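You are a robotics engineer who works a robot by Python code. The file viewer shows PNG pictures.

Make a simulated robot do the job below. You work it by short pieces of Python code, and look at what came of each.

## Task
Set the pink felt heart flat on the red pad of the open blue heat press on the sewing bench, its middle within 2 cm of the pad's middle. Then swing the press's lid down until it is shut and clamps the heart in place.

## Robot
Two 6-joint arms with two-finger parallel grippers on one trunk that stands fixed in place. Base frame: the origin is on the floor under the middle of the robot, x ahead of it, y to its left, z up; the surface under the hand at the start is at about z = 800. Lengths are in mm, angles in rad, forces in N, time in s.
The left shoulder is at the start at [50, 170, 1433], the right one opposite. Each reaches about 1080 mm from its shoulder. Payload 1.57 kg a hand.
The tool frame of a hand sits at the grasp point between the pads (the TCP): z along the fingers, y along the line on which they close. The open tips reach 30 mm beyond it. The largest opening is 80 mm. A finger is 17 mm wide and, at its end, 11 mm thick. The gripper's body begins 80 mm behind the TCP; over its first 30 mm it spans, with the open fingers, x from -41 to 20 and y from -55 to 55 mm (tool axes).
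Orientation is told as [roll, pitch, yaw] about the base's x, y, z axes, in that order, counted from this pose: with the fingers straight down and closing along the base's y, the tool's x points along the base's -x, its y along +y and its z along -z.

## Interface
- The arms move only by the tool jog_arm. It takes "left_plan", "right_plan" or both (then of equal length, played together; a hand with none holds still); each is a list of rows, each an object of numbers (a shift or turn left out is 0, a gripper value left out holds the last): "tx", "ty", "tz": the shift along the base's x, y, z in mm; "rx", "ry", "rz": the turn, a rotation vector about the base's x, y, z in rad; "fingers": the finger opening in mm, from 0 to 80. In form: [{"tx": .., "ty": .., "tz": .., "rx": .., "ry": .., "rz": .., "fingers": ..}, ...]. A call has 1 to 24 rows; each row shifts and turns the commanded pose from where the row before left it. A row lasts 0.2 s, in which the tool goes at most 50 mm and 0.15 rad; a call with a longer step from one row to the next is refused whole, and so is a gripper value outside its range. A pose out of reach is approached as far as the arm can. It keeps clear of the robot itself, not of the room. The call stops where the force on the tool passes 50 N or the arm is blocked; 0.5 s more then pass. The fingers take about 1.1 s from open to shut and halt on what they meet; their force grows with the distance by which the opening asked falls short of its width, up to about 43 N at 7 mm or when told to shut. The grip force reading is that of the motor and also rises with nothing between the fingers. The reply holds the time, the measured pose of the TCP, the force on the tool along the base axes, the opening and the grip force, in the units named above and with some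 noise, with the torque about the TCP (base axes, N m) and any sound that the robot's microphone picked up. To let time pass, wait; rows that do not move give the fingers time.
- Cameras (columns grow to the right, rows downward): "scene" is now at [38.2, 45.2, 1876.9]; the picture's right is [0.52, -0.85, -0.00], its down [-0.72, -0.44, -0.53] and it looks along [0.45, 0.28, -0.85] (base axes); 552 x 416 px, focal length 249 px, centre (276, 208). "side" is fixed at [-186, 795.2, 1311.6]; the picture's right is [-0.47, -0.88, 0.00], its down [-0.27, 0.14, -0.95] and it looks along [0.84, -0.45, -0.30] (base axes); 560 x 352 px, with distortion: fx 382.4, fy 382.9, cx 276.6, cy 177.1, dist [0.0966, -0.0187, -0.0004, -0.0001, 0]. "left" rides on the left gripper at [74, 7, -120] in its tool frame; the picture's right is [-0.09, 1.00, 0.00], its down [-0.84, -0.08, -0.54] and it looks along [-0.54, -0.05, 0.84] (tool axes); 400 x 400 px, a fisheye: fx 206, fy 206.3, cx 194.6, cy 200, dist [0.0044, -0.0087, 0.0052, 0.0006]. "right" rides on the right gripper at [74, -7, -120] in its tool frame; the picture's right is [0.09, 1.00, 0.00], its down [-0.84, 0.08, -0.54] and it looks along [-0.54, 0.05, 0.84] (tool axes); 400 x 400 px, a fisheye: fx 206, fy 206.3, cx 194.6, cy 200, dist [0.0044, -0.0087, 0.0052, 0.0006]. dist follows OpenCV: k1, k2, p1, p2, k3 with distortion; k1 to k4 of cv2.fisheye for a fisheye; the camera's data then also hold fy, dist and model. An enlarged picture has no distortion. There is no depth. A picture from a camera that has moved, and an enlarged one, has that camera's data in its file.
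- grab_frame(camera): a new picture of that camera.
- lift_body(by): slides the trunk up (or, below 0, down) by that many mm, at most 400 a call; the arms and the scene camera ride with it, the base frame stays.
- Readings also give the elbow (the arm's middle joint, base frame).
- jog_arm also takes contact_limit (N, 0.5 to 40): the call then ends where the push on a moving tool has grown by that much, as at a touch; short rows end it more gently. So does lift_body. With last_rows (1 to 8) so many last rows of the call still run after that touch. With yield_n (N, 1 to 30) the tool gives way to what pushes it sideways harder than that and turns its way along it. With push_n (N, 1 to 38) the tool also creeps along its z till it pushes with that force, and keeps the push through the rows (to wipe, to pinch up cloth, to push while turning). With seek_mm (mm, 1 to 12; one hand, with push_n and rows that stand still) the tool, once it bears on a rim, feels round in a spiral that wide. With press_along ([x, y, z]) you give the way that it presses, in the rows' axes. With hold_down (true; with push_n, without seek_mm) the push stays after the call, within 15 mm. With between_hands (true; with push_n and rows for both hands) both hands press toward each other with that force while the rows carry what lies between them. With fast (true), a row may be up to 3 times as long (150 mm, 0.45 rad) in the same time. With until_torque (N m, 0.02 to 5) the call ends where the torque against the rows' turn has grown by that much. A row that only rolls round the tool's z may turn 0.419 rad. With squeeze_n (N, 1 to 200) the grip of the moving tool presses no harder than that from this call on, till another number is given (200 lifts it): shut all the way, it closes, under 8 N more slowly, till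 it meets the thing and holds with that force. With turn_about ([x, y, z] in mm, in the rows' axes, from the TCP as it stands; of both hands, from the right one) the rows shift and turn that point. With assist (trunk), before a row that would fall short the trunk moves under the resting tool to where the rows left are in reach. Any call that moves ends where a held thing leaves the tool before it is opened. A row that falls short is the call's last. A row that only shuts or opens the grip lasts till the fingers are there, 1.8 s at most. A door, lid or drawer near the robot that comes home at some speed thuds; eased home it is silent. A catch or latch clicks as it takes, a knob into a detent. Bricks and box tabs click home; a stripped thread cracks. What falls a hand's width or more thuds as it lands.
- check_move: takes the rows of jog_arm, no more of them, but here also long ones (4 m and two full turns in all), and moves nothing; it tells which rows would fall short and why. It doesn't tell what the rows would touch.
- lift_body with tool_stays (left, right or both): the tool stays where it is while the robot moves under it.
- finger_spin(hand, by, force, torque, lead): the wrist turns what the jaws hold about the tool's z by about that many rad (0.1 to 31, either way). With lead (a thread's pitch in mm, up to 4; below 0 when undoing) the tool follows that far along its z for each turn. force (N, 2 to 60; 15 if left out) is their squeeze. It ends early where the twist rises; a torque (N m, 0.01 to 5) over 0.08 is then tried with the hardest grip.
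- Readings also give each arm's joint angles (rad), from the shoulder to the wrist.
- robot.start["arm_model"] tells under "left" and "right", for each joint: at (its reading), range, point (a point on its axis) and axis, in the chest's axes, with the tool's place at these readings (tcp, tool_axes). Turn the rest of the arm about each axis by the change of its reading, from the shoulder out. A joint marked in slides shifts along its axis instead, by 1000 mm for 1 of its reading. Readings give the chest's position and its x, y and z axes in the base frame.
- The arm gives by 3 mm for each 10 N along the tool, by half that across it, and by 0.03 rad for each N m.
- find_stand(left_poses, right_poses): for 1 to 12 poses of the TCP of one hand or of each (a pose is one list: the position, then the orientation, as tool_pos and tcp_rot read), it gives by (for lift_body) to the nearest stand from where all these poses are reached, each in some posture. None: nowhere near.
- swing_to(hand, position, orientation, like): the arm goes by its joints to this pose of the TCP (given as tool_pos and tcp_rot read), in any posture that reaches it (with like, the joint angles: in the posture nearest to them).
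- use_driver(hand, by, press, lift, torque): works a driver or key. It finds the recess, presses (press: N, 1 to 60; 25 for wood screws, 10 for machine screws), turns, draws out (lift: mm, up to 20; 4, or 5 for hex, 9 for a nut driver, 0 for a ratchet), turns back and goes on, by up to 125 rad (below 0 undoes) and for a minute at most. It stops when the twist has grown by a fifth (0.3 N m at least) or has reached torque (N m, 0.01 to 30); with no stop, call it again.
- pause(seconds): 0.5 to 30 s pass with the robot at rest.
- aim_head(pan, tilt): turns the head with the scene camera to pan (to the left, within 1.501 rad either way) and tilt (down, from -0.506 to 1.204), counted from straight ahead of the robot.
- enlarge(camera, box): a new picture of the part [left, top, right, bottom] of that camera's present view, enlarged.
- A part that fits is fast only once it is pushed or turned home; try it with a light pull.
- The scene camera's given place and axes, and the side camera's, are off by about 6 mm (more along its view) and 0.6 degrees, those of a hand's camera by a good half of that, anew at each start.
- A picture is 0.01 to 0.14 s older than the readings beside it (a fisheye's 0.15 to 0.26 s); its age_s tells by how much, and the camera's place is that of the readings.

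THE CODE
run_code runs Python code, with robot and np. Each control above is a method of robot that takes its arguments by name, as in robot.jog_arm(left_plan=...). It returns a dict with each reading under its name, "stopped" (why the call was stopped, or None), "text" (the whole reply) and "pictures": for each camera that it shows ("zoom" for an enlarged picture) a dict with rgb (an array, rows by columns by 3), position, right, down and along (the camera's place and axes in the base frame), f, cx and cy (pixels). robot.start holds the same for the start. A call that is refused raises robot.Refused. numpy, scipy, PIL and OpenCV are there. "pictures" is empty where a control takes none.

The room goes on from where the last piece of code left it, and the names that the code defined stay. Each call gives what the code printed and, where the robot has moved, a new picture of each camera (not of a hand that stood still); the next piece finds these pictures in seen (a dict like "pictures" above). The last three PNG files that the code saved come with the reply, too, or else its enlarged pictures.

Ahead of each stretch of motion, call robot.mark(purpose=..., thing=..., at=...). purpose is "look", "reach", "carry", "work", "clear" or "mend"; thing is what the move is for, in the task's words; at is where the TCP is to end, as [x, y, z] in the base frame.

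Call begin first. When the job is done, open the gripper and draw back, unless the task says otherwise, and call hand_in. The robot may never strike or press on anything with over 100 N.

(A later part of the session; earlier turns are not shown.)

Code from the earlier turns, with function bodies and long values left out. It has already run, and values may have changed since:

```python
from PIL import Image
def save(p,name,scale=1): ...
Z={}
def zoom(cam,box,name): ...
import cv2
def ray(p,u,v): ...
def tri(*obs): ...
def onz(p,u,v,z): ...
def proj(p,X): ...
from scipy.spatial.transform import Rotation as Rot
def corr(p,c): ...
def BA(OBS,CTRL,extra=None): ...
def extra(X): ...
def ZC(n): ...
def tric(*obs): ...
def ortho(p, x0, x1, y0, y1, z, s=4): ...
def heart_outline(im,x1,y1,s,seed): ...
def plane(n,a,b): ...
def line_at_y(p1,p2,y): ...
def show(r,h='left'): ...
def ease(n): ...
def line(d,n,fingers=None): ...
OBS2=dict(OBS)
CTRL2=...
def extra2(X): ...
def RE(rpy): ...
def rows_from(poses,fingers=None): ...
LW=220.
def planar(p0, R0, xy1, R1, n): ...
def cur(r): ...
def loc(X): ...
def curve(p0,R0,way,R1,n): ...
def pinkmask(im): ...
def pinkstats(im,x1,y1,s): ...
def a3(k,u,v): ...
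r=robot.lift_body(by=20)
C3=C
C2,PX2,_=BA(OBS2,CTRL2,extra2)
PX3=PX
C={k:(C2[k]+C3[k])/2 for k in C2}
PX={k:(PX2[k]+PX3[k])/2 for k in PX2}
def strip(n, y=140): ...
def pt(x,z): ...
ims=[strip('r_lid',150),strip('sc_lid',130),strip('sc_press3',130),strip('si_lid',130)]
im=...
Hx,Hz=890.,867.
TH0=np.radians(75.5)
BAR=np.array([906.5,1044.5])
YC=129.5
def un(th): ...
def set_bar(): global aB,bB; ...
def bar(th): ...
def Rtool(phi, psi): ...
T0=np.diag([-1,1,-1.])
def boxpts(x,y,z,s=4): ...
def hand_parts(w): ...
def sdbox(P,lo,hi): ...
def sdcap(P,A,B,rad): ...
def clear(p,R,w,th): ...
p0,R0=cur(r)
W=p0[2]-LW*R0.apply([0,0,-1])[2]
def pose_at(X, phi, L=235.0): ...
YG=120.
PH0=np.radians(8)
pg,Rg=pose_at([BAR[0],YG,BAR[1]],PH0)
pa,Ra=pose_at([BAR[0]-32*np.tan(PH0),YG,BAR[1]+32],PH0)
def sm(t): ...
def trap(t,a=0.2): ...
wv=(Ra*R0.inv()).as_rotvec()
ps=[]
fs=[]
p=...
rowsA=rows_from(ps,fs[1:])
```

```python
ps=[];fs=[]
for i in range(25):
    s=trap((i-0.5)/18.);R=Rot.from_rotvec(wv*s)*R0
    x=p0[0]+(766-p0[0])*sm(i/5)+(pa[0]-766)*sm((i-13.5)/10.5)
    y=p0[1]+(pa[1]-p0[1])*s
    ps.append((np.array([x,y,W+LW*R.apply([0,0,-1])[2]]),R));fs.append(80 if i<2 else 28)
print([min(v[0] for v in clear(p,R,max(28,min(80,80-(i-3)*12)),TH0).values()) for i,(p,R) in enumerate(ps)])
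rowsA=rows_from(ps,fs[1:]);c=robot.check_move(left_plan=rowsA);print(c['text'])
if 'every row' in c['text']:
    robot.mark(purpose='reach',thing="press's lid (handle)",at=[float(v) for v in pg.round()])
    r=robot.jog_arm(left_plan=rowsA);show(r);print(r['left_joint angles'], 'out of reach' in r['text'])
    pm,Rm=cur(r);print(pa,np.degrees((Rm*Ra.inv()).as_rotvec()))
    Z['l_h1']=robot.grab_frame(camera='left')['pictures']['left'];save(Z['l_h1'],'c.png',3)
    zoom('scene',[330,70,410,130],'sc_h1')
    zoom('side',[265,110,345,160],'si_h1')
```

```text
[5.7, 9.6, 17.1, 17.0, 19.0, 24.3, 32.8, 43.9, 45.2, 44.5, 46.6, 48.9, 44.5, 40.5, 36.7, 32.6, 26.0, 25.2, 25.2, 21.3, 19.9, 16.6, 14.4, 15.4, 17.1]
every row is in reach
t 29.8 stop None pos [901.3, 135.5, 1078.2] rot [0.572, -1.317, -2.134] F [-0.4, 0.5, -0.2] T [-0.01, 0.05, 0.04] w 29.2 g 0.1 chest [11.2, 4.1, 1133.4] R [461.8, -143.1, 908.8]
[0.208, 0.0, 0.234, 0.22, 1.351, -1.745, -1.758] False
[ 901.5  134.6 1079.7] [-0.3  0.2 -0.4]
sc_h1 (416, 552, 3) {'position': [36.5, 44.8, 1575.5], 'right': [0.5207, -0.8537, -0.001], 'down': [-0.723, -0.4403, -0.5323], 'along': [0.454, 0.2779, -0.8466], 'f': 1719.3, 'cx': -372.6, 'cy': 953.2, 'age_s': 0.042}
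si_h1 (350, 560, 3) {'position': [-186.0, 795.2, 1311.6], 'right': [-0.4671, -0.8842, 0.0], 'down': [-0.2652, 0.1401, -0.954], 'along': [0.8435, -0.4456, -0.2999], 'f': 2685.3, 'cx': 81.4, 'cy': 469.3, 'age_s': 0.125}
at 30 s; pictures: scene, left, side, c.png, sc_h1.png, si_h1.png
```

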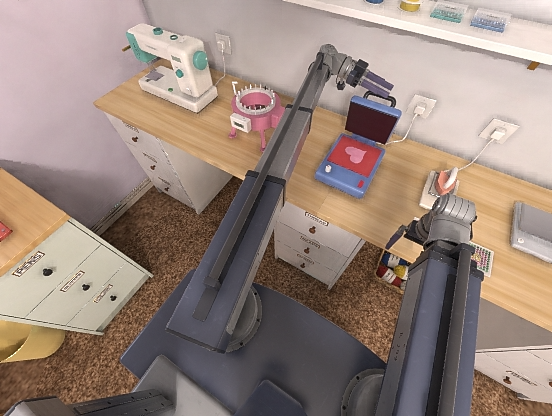

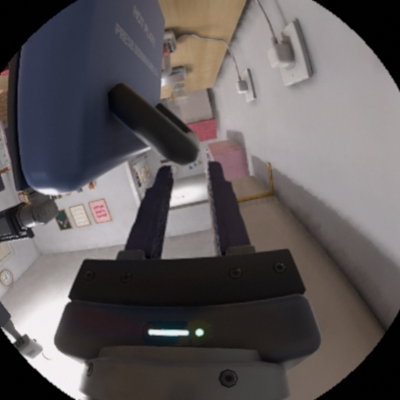

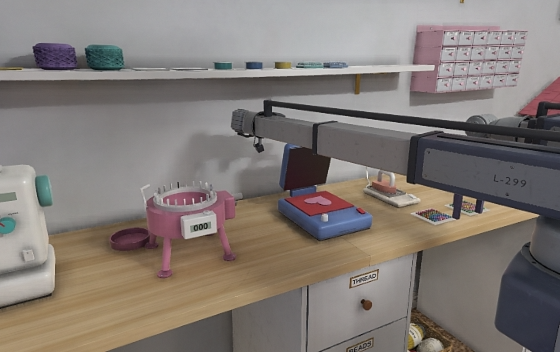

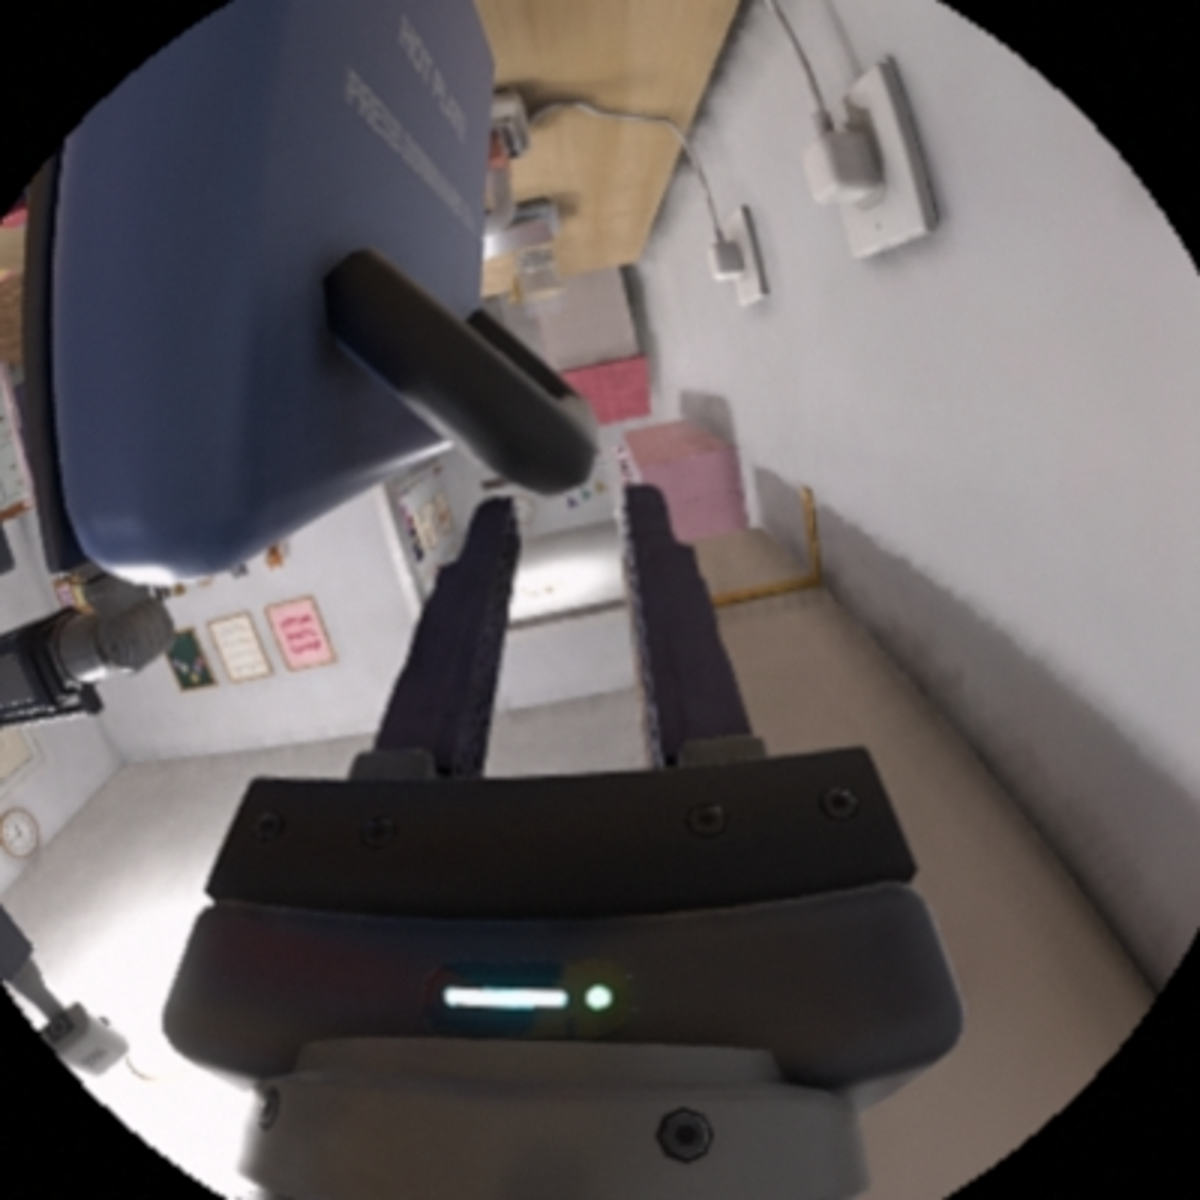

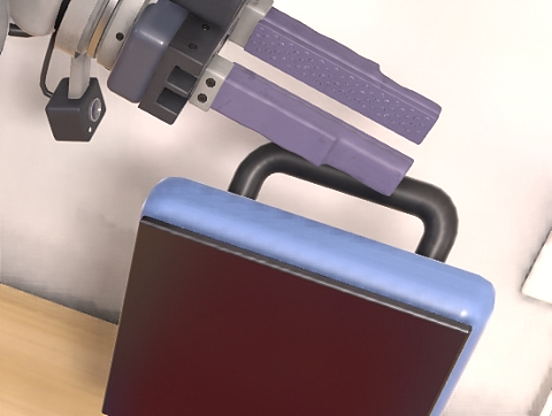

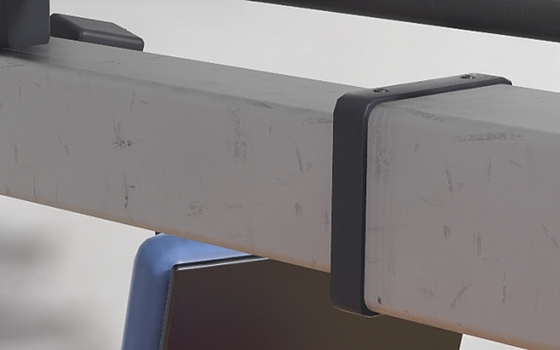

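```python
zoom('left',[105,0,175,85],'l_label')
p=ZC('l_label');u,n=un(TH0)
s=5;A,Y=np.meshgrid(np.arange(50,150,1/s),np.arange(220,40,-1/s),indexing='ij')
X=np.stack([Hx+A*u[0]+25*n[0],Y,Hz+A*u[1]+25*n[1]],-1)-p['position']
x,y,z=X@p['right'],X@p['down'],X@p['along']
im=cv2.remap(np.asarray(p['rgb']).astype(np.uint8),(p['cx']+p['f']*x/z).astype(np.float32),(p['cy']+p['f']*y/z).astype(np.float32),cv2.INTER_CUBIC)
Image.fromarray(np.clip((im.astype(float)-60)*3,0,255).astype(np.uint8)).save('label.png')
def yplane(p,y0,x0,x1,z0,z1,s=6):
    Xg,Zg=np.meshgrid(np.arange(x0,x1,1/s),np.arange(z1,z0,-1/s))
    d=np.stack([Xg,np.full_like(Xg,y0),Zg],-1)-np.array(p['position'])
    x,y,zz=d@np.array(p['right']),d@np.array(p['down']),d@np.array(p['along'])
    if p.get('model')=='fisheye':
        rr=np.hypot(x,y);th=np.arctan2(rr,zz);k=p['dist'];td=th*(1+k[0]*th**2+k[1]*th**4+k[2]*th**6+k[3]*th**8)
        uu=p['cx']+p['f']*td*x/rr;vv=p['cy']+p['fy']*td*y/rr
    else: uu=p['cx']+p['f']*x/zz;vv=p['cy']+p['f']*y/zz
    return cv2.remap(np.asarray(p['rgb']).astype(np.uint8),uu.astype(np.float32),vv.astype(np.float32),cv2.INTER_CUBIC)
zoom('left',[95,70,235,200],'l_h2')
ims=[]
for y0 in(YC+38,YC-38):
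    im=yplane(ZC('l_h2'),y0,840,940,1000,1100)
    im=(255*(im/255.)**0.6).astype(np.uint8)
    cv2.circle(im,(int((BAR[0]-840)*6),int((1100-BAR[1])*6)),45,(0,255,0),1);cv2.circle(im,(int((862-840)*6),int((1100-1035)*6)),60,(0,255,0),1);ims.append(im)
Image.fromarray(np.hstack(ims)).save('prof.png')
for sy in(1,-1):print(proj(ZC('l_h2'),pm+Rm.apply(T0@[8,sy*14.6,30])))
```

```text
l_label (400, 400, 3) {'position': [915.9, 269.8, 1033.3], 'right': [0.9744, -0.0222, 0.2238], 'down': [-0.2019, 0.3523, 0.9138], 'along': [-0.0992, -0.9356, 0.3388], 'f': 398.9, 'cx': 366.7, 'cy': 649.1, 'age_s': 0.207}
l_h2 (400, 400, 3) {'position': [915.9, 269.8, 1033.3], 'right': [0.9744, -0.0222, 0.2238], 'down': [-0.2019, 0.3523, 0.9138], 'along': [-0.0992, -0.9356, 0.3388], 'f': 471.2, 'cx': 291.3, 'cy': 389.9, 'age_s': 0.207}
[317.7 306. ]
[236.2 312.7]
at 30 s; pictures: label.png, l_h2.png, prof.png
```

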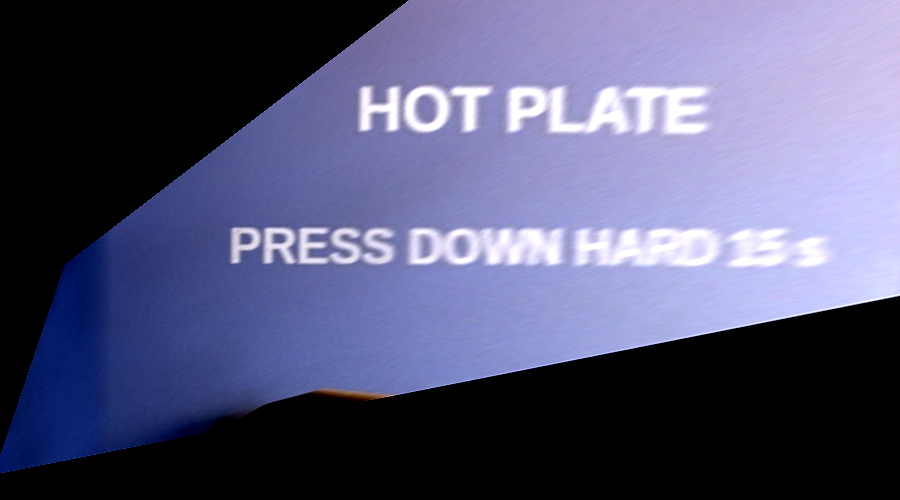

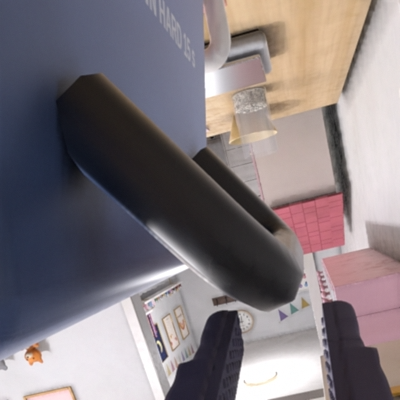

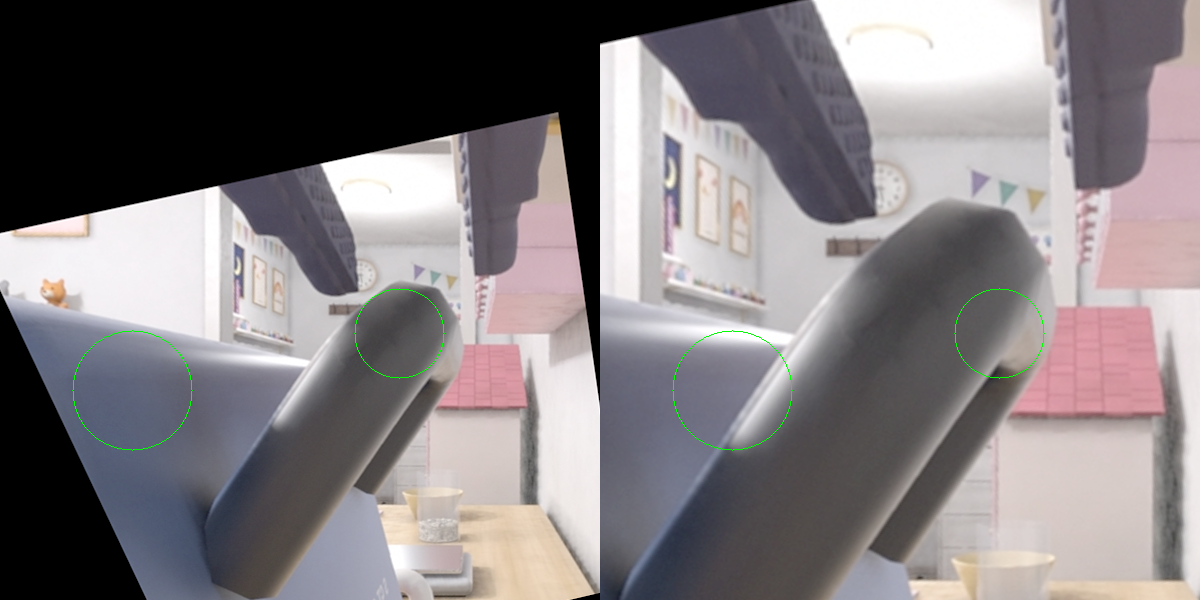

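```python
ps=[pose_at([BAR[0]-32*(1-s)*np.tan(PH0),YG,BAR[1]+32*(1-s)],PH0) for s in np.r_[0,np.cumsum(ease(4))]]
rows=rows_from(ps)+[{'fingers':0}]
c=robot.check_move(left_plan=rows);print(c['text'])
if 'every row' in c['text']:
    r=robot.jog_arm(left_plan=rows,squeeze_n=10);show(r);print('out of reach' in r['text'])
    pm,Rm=cur(r);print(pg,np.degrees((Rm*Rg.inv()).as_rotvec()))
    zoom('scene',[330,70,410,130],'sc_h2')
    zoom('left',[120,120,270,270],'l_h3')
```

```text
every row is in reach
t 32.5 stop None pos [906.7, 135.5, 1047.1] rot [0.373, -1.189, -1.921] F [-0.3, 0.0, 1.0] T [-0.08, -0.05, 0.02] w 15.9 g 12.5 chest [11.0, 4.0, 1133.4] R [461.7, -143.2, 908.8]
False
[ 905.8  134.  1049.8] [-0.3  0.2 -0.2]
sc_h2 (416, 552, 3) {'position': [36.3, 44.6, 1575.5], 'right': [0.5207, -0.8538, -0.0011], 'down': [-0.723, -0.4402, -0.5324], 'along': [0.4541, 0.278, -0.8465], 'f': 1719.3, 'cx': -372.6, 'cy': 953.2, 'age_s': 0.032}
l_h3 (400, 400, 3) {'position': [918.6, 274.5, 1022.1], 'right': [0.9751, -0.0345, 0.219], 'down': [-0.2067, 0.2163, 0.9542], 'along': [-0.0803, -0.9757, 0.2038], 'f': 497.0, 'cx': 198.6, 'cy': 214.4, 'age_s': 0.231}
at 33 s; pictures: scene, left, side, sc_h2.png, l_h3.png
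```

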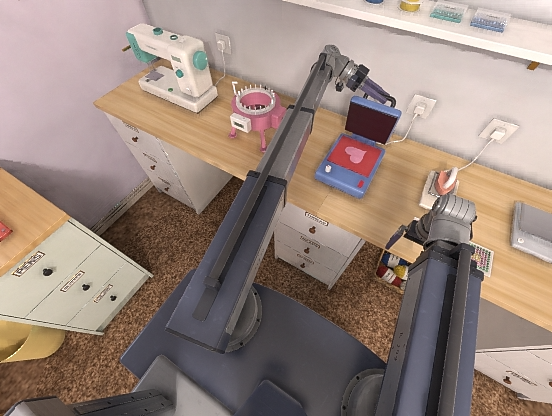

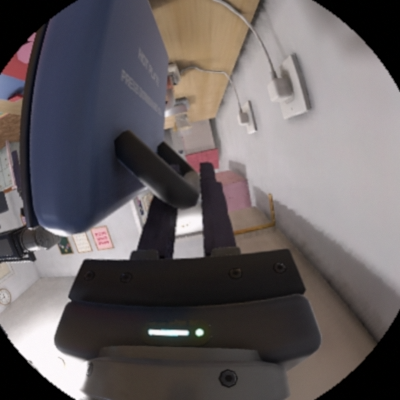

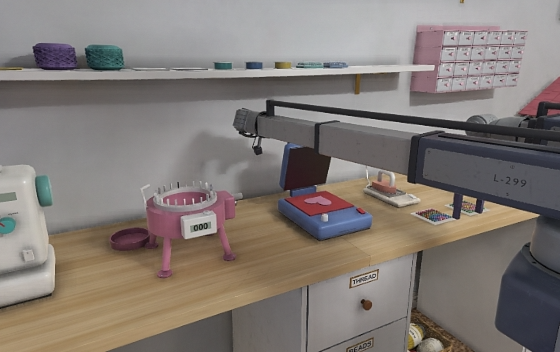

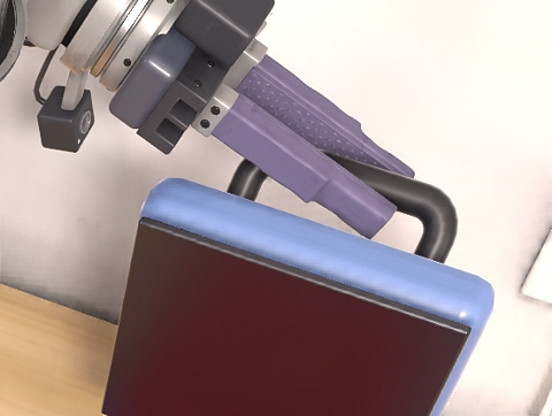

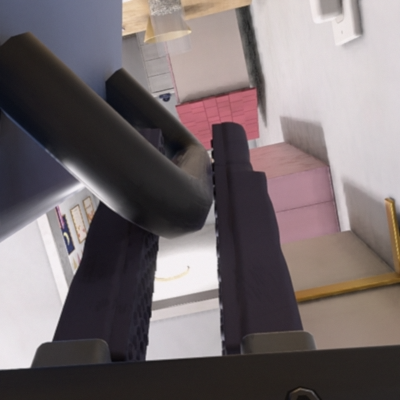

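```python
def arc_pose(th):
    s=(TH0-th)/TH0;b=bar(th)
    return pose_at([b[0],YG,b[1]],PH0+np.radians(12)*s,235.-2*s)
ths=np.linspace(TH0,np.radians(1.0),25)
ps=[arc_pose(t) for t in ths]
for t,(p,R) in list(zip(ths,ps))[::3]:print(round(np.degrees(t),1),p,clear(p,R,16,t))
rows=rows_from(ps)
c=robot.check_move(left_plan=rows);print(c['text'])
if 'every row' in c['text']:
    robot.mark(purpose='work',thing="press's lid",at=[float(v) for v in ps[-1][0].round()])
    r=robot.jog_arm(left_plan=rows,contact_limit=14);show(r);print(r['text'])
    pm,Rm=cur(r);print(ps[-1][0],np.degrees((Rm*ps[-1][1].inv()).as_rotvec()))
    zoom('scene',[300,100,420,210],'sc_h3')
    zoom('side',[265,150,395,250],'si_h3')
```

```text
75.5 [ 905.8  134.  1049.8] {'lid': (6.9, 'body'), 'bar': (0.5, 'f+'), 'post': (3.8, 'f-'), 'base': (138.0, 'cam'), 'shelf': (73.2, 'body')}
66.2 [ 876.7  133.8 1050. ] {'lid': (11.9, 'body'), 'bar': (0.5, 'f+'), 'post': (4.6, 'f-'), 'base': (138.0, 'cam'), 'shelf': (73.1, 'body')}
56.9 [ 847.9  133.4 1045.8] {'lid': (12.5, 'f-'), 'bar': (0.5, 'f+'), 'post': (6.2, 'f-'), 'base': (136.9, 'cam'), 'shelf': (82.9, 'body')}
47.6 [ 820.1  133.  1037.4] {'lid': (11.8, 'f-'), 'bar': (0.5, 'f+'), 'post': (8.5, 'f+'), 'base': (134.8, 'cam'), 'shelf': (102.9, 'body')}
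38.2 [ 794.1  132.3 1024.8] {'lid': (11.1, 'f-'), 'bar': (0.5, 'f+'), 'post': (9.6, 'f-'), 'base': (132.0, 'cam'), 'shelf': (128.4, 'body')}
28.9 [ 770.4  131.4 1008.5] {'lid': (10.6, 'f-'), 'bar': (0.5, 'f+'), 'post': (9.3, 'f-'), 'base': (120.4, 'f-'), 'shelf': (156.4, 'body')}
19.6 [749.7 130.2 988.7] {'lid': (10.3, 'f-'), 'bar': (0.5, 'f+'), 'post': (9.4, 'f-'), 'base': (98.2, 'f-'), 'shelf': (185.1, 'body')}
10.3 [732.6 128.5 966.2] {'lid': (10.2, 'f-'), 'bar': (0.5, 'f+'), 'post': (10.1, 'f-'), 'base': (73.1, 'f-'), 'shelf': (213.3, 'body')}
1.0 [719.4 125.7 941.3] {'lid': (10.9, 'f-'), 'bar': (0.5, 'f+'), 'post': (12.2, 'f-'), 'base': (46.0, 'f-'), 'shelf': (239.7, 'body')}
every row is in reach
t 42.1 stop None pos [721.4, 129.7, 940.8] rot [0.382, -0.433, -1.734] F [2.4, 5.2, 0.7] T [-0.06, -0.18, 0.07] w 15.9 g 12.4 chest [11.0, 4.4, 1133.4] R [461.7, -142.9, 908.9]
time_s: 42.1
left_tool_pos: [721.4, 129.7, 940.8]
left_tcp_rot: [0.382, -0.433, -1.734]
left_contact_force: [2.4, 5.2, 0.7]
left_wrist_torque: [-0.06, -0.18, 0.07]
left_gripper_width: 15.9
left_grip_force: 12.4
left_joint angles: [0.087, 0.0, 0.103, 0.093, 0.506, -1.295, -1.812]
left_elbow: [544.2, 210.6, 1129.9]
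right_tool_pos: [461.7, -142.9, 908.9]
right_tcp_rot: [-0.003, 0.001, 0.001]
right_contact_force: [-0.7, -0.6, 0.5]
right_wrist_torque: [-0.03, 0.02, 0.05]
right_gripper_width: 80.0
right_grip_force: 0.0
right_joint angles: [-0.056, 0.0, 0.0, 0.003, 0.002, -1.564, 0.056]
right_elbow: [351.9, -154.2, 1133.0]
left joints allow a turn about the tool's z of: [1.047, -4.712]
trunk travel left (down, up): [-637.0, 333.0]
chest position: [11.0, 4.4, 1133.4]
chest axes: [[1.0, 0.0, -0.0089], [0.0, 1.0, -0.0046], [0.0089, 0.0046, 1.0]]
head pan, tilt: [0.548, 1.0]
[719.4 125.7 941.3] [-0.4  0.1  0.1]
sc_h3 (416, 552, 3) {'position': [36.2, 45.1, 1575.5], 'right': [0.5208, -0.8537, -0.0007], 'down': [-0.7229, -0.4405, -0.5323], 'along': [0.4541, 0.2777, -0.8465], 'f': 942.3, 'cx': -41.7, 'cy': 408.4, 'age_s': 0.032}
si_h3 (350, 560, 3) {'position': [-186.0, 795.2, 1311.6], 'right': [-0.4671, -0.8842, 0.0], 'down': [-0.2652, 0.1401, -0.954], 'along': [0.8435, -0.4456, -0.2999], 'f': 1343.4, 'cx': 94.2, 'cy': 95.0, 'age_s': 0.115}
at 42 s; pictures: scene, left, side, sc_h3.png, si_h3.png
```

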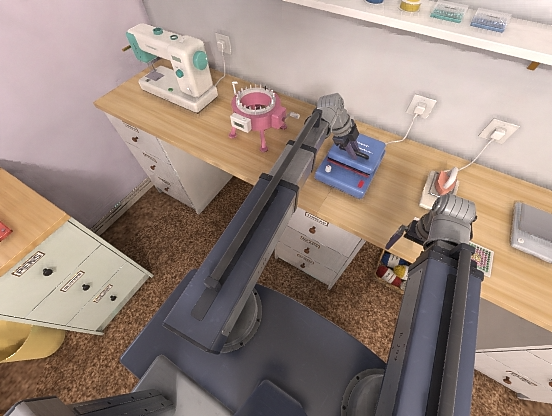

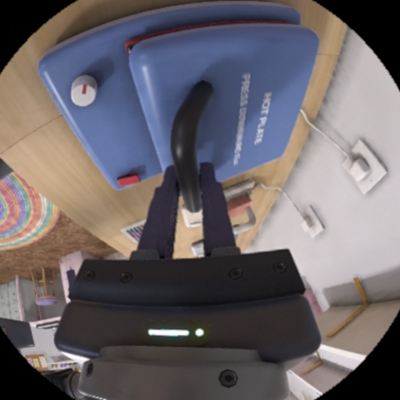

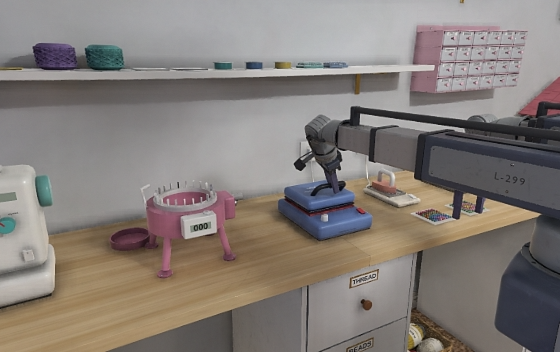

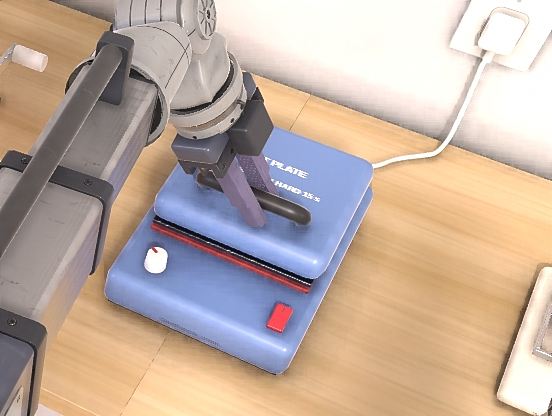

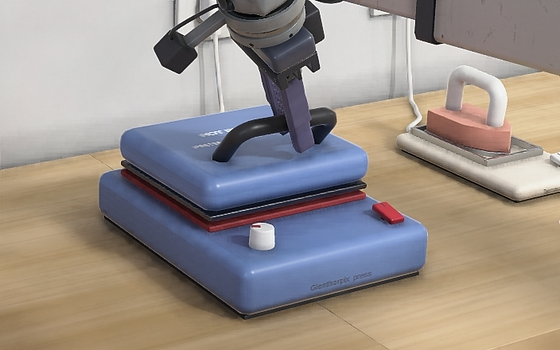

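```python
zoom('side',[278,180,362,232],'si_gap');save(Z['si_gap'],'b.png',2)
for k in('padFL','padFR','padBL'):
    print(k,2*proj(ZC('si_gap'),PX[k]),2*proj(ZC('si_gap'),PX[k]+[0,0,10]))
zoom('left',[100,0,330,110],'l_gap');save(Z['l_gap'],'c.png',2)
zoom('right',[240,230,370,330],'r_gap')
```

```text
si_gap (350, 560, 3) {'position': [-186.0, 795.2, 1311.6], 'right': [-0.4671, -0.8842, 0.0], 'down': [-0.2652, 0.1401, -0.954], 'along': [0.8435, -0.4456, -0.2999], 'f': 2561.1, 'cx': -9.6, 'cy': -18.2, 'age_s': 0.115}
padFL [423.7 471. ] [424.8 429.9]
padFR [1014.3  338.4] [1016.8  299.5]
padBL [ 84.8 250.1] [ 85.  212.8]
l_gap (400, 400, 3) {'position': [702.7, 248.4, 1014.2], 'right': [0.923, -0.0799, 0.3764], 'down': [-0.3625, -0.5089, 0.7808], 'along': [0.1291, -0.8571, -0.4987], 'f': 136.6, 'cx': 106.7, 'cy': 292.9, 'age_s': 0.23}
r_gap (400, 400, 3) {'position': [388.7, -148.6, 1030.4], 'right': [-0.0926, 0.9957, -0.0023], 'down': [0.8368, 0.0791, 0.5417], 'along': [0.5395, 0.0483, -0.8406], 'f': 333.9, 'cx': -75.6, 'cy': -1.0, 'age_s': 0.23}
at 42 s; pictures: l_gap.png, c.png, r_gap.png
```

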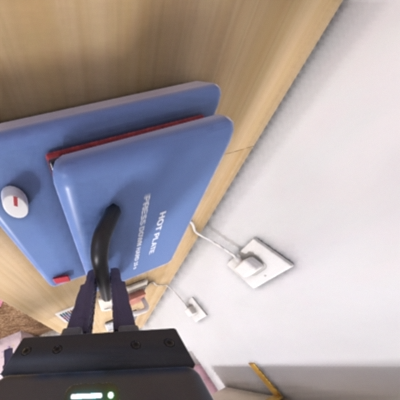

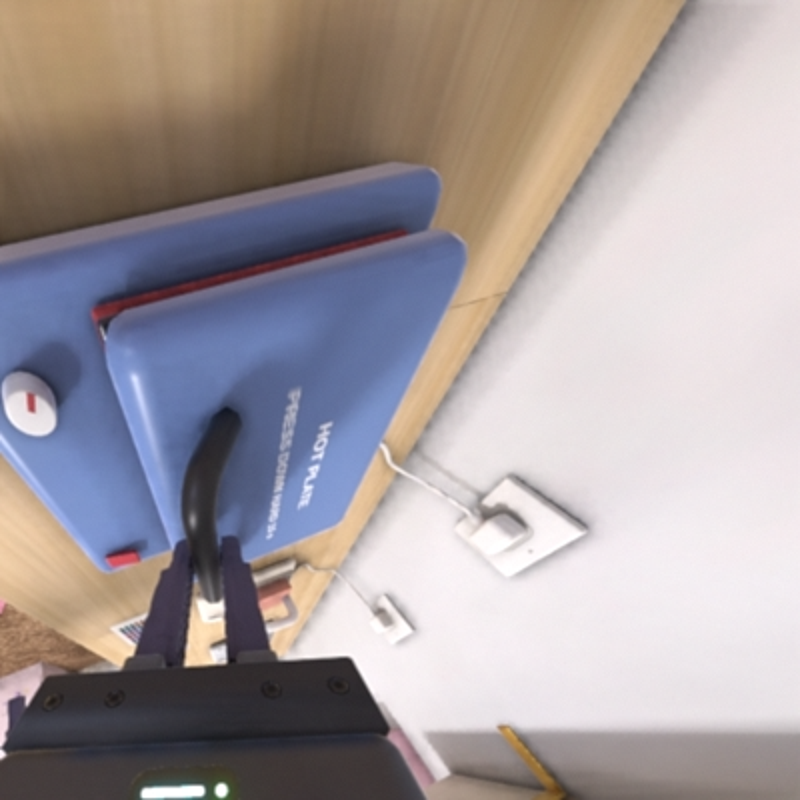

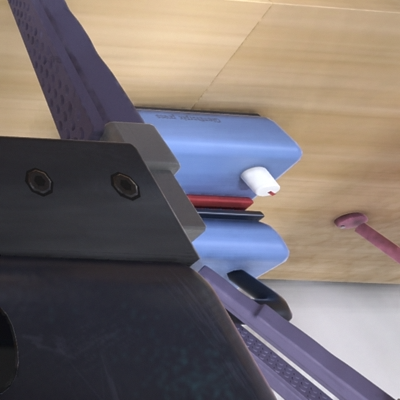

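View /workdir/runs/start0/b.png

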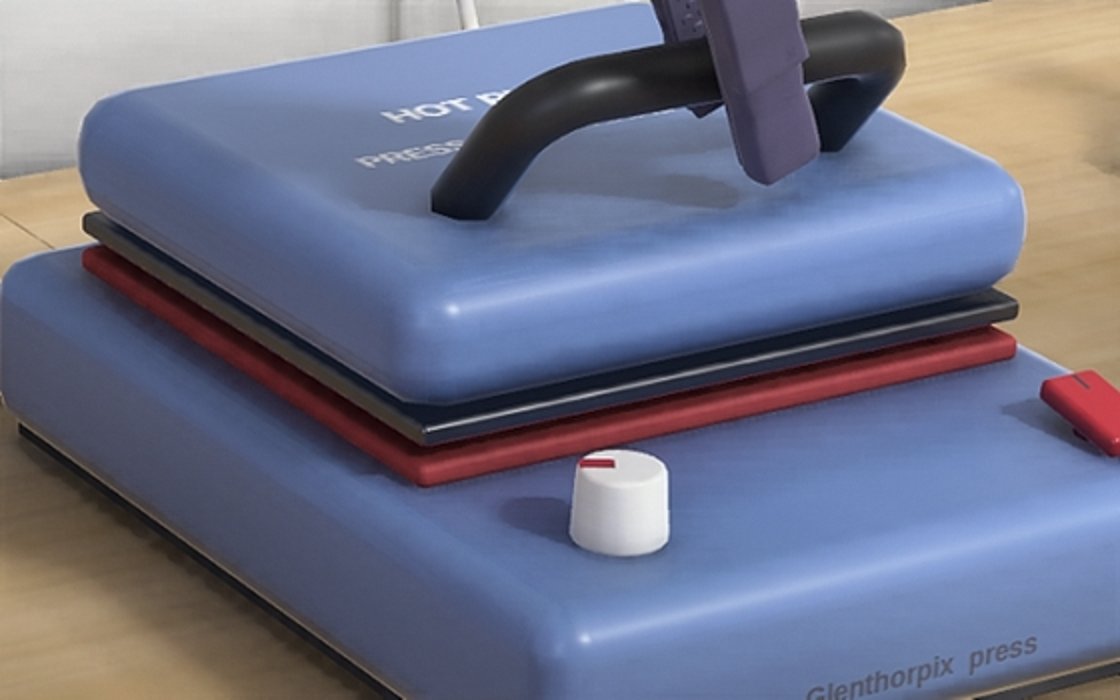

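```python
robot.mark(purpose='work',thing="press's lid",at=[721,129,936])
r=robot.lift_body(by=-6,contact_limit=8);show(r);print(r['text'])
zoom('side',[278,180,362,232],'si_gap2');save(Z['si_gap2'],'b.png',2)
```

```text
t 43.0 stop the force on the tool changed by as much as was asked; the commanded pose is now the measured one pos [721.3, 129.7, 940.3] rot [0.385, -0.433, -1.737] F [-0.4, -0.3, 1.1] T [0.01, -0.08, 0.02] w 15.9 g 12.1 chest [10.5, 4.4, 1132.1] R [461.2, -143.5, 907.8]
time_s: 43.0
left_tool_pos: [721.3, 129.7, 940.3]
left_tcp_rot: [0.385, -0.433, -1.737]
left_contact_force: [-0.4, -0.3, 1.1]
left_wrist_torque: [0.01, -0.08, 0.02]
left_gripper_width: 15.9
left_grip_force: 12.1
left_joint angles: [0.089, 0.0, 0.103, 0.093, 0.508, -1.292, -1.813]
left_elbow: [544.4, 214.2, 1130.7]
right_tool_pos: [461.2, -143.5, 907.8]
right_tcp_rot: [-0.001, 0.001, 0.001]
right_contact_force: [1.3, 0.0, -0.1]
right_wrist_torque: [-0.02, -0.01, 0.02]
right_gripper_width: 80.0
right_grip_force: 0.1
right_joint angles: [-0.058, 0.0, 0.0, 0.003, 0.002, -1.564, 0.058]
right_elbow: [351.3, -152.1, 1131.4]
trunk travel left (down, up): [-637.0, 333.0]
chest position: [10.5, 4.4, 1132.1]
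chest axes: [[1.0, -0.0004, -0.009], [0.0003, 1.0, -0.0042], [0.009, 0.0042, 1.0]]
head pan, tilt: [0.548, 1.0]
stopped: the force on the tool changed by as much as was asked; the commanded pose is now the measured one
si_gap2 (350, 560, 3) {'position': [-186.0, 795.2, 1311.6], 'right': [-0.4671, -0.8842, 0.0], 'down': [-0.2652, 0.1401, -0.954], 'along': [0.8435, -0.4456, -0.2999], 'f': 2561.1, 'cx': -9.6, 'cy': -18.2, 'age_s': 0.115}
at 43 s; pictures: scene, side, si_gap2.png, b.png
```

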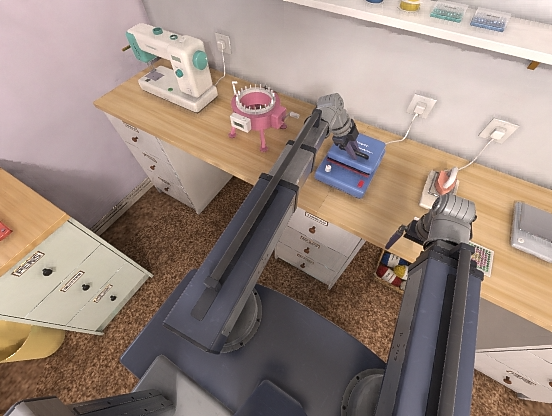

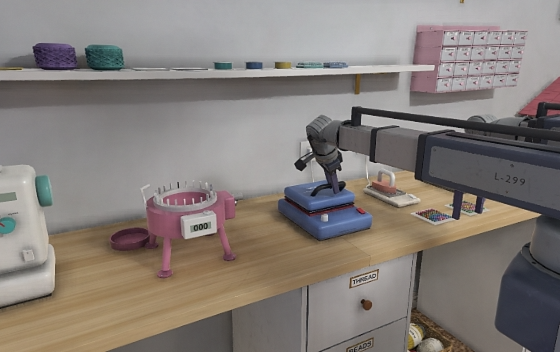

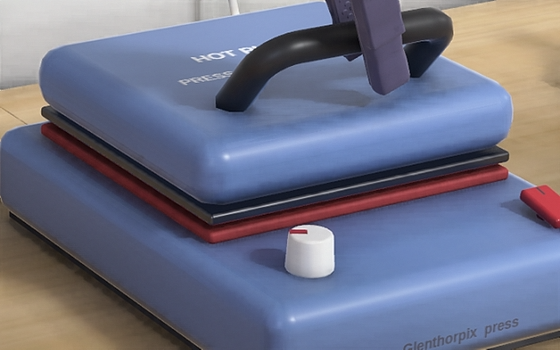

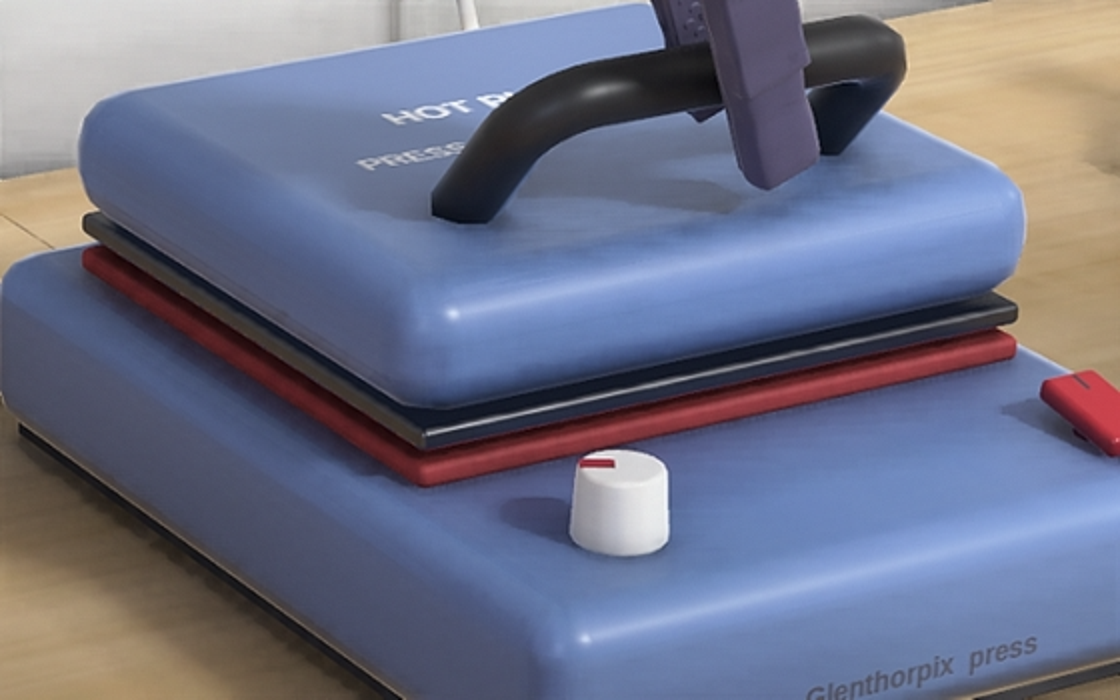

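```python
r=robot.lift_body(by=-3);show(r)
zoom('side',[278,180,362,232],'si_gap3');save(Z['si_gap3'],'b.png',2)
def shift(a,b,box):
    x0,y0,x1,y1=box
    A=cv2.cvtColor(np.asarray(Z[a]['rgb']).astype(np.uint8),cv2.COLOR_RGB2GRAY).astype(np.float32)[y0:y1,x0:x1]
    B=cv2.cvtColor(np.asarray(Z[b]['rgb']).astype(np.uint8),cv2.COLOR_RGB2GRAY).astype(np.float32)[y0:y1,x0:x1]
    return (cv2.findTransformECC(A,B,np.eye(2,3,dtype=np.float32),cv2.MOTION_TRANSLATION)[1][:,2]/2.05).round(2).tolist()
print(shift('si_gap','si_gap2',(190,140,280,220)),shift('si_gap2','si_gap3',(190,140,280,220)))
```

```text
t 43.5 stop None pos [720.6, 127.8, 939.7] rot [0.393, -0.437, -1.739] F [3.5, -0.4, 18.2] T [-0.03, -0.12, -0.05] w 15.9 g 12.3 chest [8.8, 5.2, 1129.2] R [460.9, -144.1, 907.8]
si_gap3 (350, 560, 3) {'position': [-186.0, 795.2, 1311.6], 'right': [-0.4671, -0.8842, 0.0], 'down': [-0.2652, 0.1401, -0.954], 'along': [0.8435, -0.4456, -0.2999], 'f': 2561.1, 'cx': -9.6, 'cy': -18.2, 'age_s': 0.083}
[0.03999999910593033, 0.9700000286102295] [-0.009999999776482582, 0.05000000074505806]
at 44 s; pictures: scene, side, si_gap3.png, b.png
```

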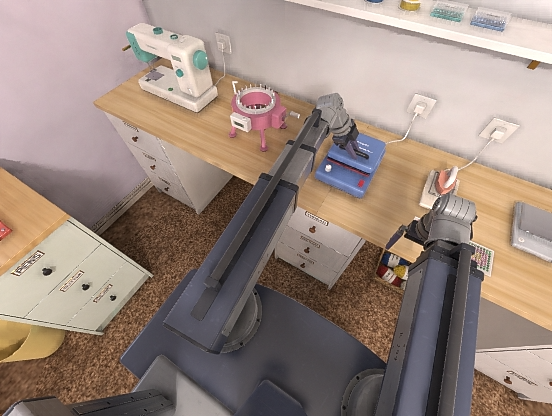

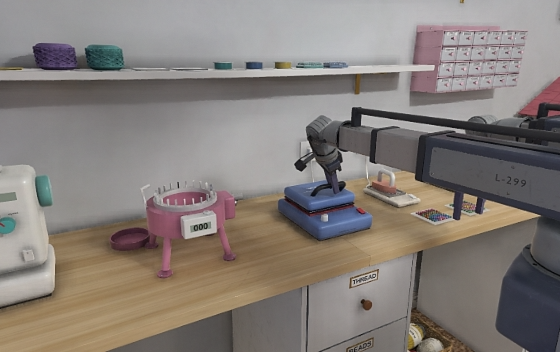

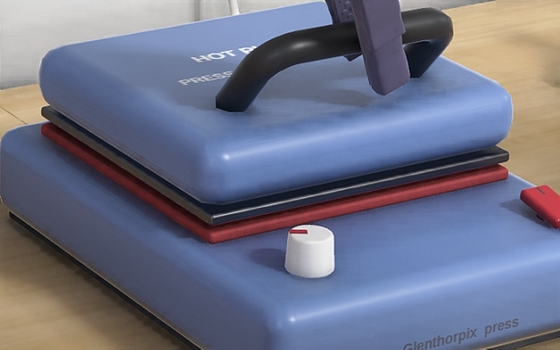

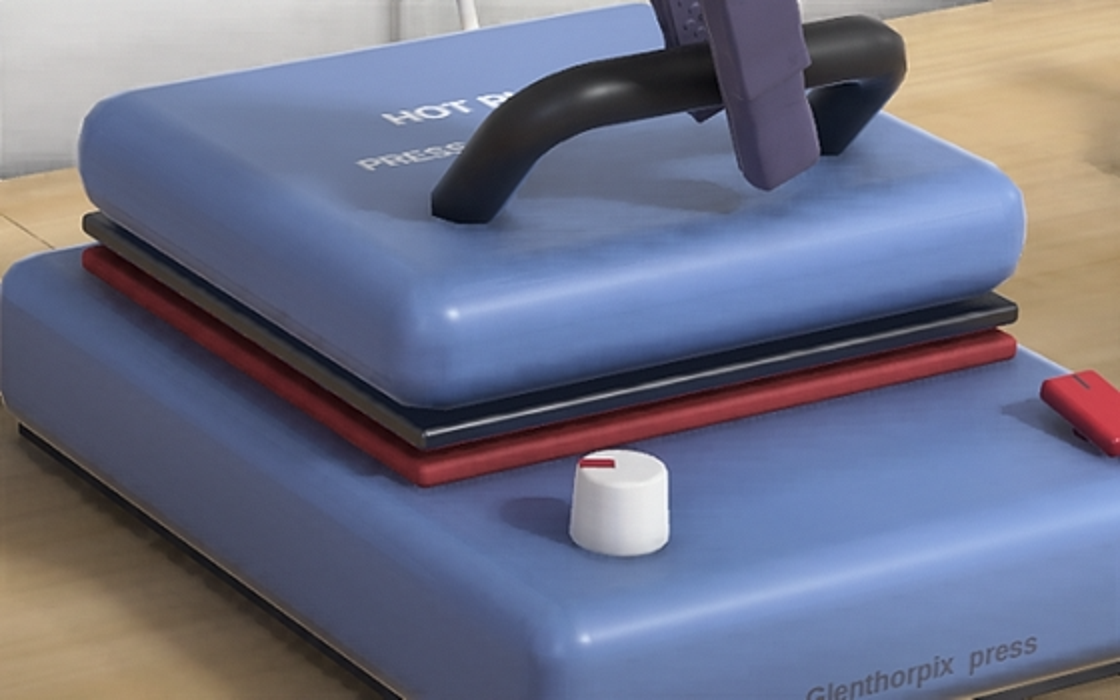

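```python
pm,Rm=cur(r)
cl=[clear(pm+[0,0,-3],Rm,w,0.)['lid'][0] for w in(16,30,45,60,80)];print(cl)
if min(cl)>1:
    robot.mark(purpose='clear',thing="press's lid",at=[720,128,1087])
    r=robot.jog_arm(left_plan=[{'fingers':80}]);show(r)
    r=robot.lift_body(by=150);show(r)
    zoom('side',[278,180,362,232],'si_gap4')
    print('lid',shift('si_gap3','si_gap4',(190,140,280,220)))
    zoom('side',[265,125,385,245],'si_end');print('base',shift('si_press','si_end',(230,285,420,345)))
    zoom('scene',[290,130,400,230],'sc_end')
```

```text
[9.4, 7.6, 7.7, 8.9, 16.4]
t 45.7 stop None pos [721.3, 129.8, 939.4] rot [0.392, -0.442, -1.743] F [-0.2, -0.3, 0.9] T [0.02, 0.0, 0.01] w 80.3 g 0.0 chest [10.8, 4.9, 1129.3] R [462.8, -142.8, 906.7]
t 48.0 stop None pos [722.1, 128.9, 1089.2] rot [0.392, -0.444, -1.743] F [0.5, 0.2, 0.6] T [0.02, -0.01, -0.02] w 80.3 g 0.1 chest [12.3, 5.1, 1279.8] R [461.7, -141.9, 1057.4]
si_gap4 (350, 560, 3) {'position': [-186.0, 795.2, 1311.6], 'right': [-0.4671, -0.8842, 0.0], 'down': [-0.2652, 0.1401, -0.954], 'along': [0.8435, -0.4456, -0.2999], 'f': 2561.1, 'cx': -9.6, 'cy': -18.2, 'age_s': 0.087}
lid [-0.03999999910593033, 0.0]
si_end (350, 560, 3) {'position': [-186.0, 795.2, 1311.6], 'right': [-0.4671, -0.8842, 0.0], 'down': [-0.2652, 0.1401, -0.954], 'along': [0.8435, -0.4456, -0.2999], 'f': 1120.0, 'cx': 139.3, 'cy': 151.9, 'age_s': 0.087}
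base [0.5600000023841858, -0.10000000149011612]
sc_end (416, 552, 3) {'position': [37.5, 45.2, 1722.6], 'right': [0.5207, -0.8537, -0.0011], 'down': [-0.7229, -0.4403, -0.5325], 'along': [0.4541, 0.278, -0.8464], 'f': 1036.6, 'cx': -11.0, 'cy': 324.5, 'age_s': 0.037}
at 48 s; pictures: scene, right, left, side, si_gap4.png, si_end.png, sc_end.png
```

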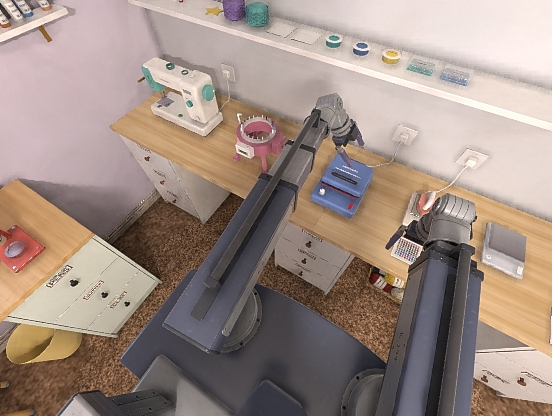

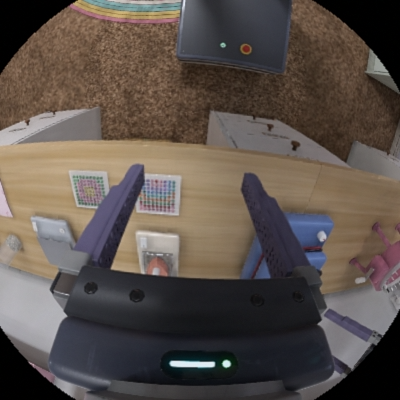

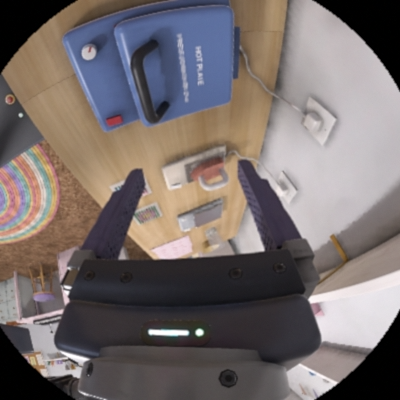

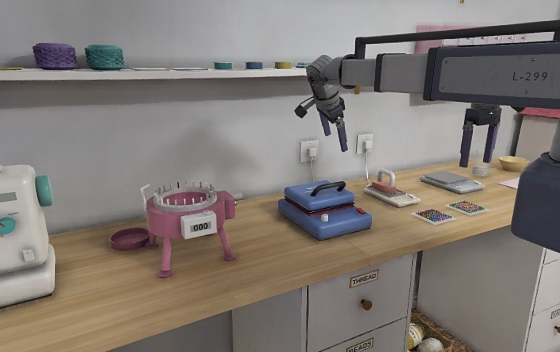

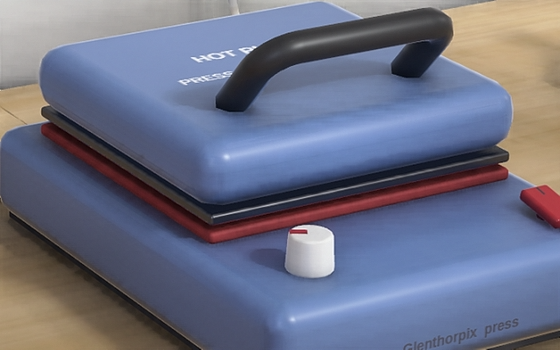

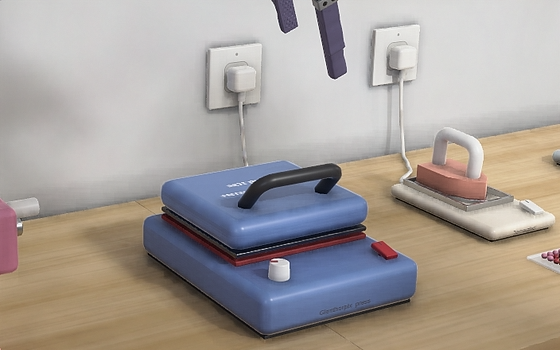

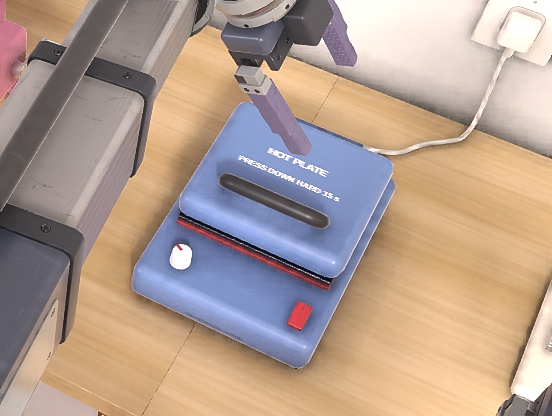

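Request:
hand_in()

```text
Handed in.
```

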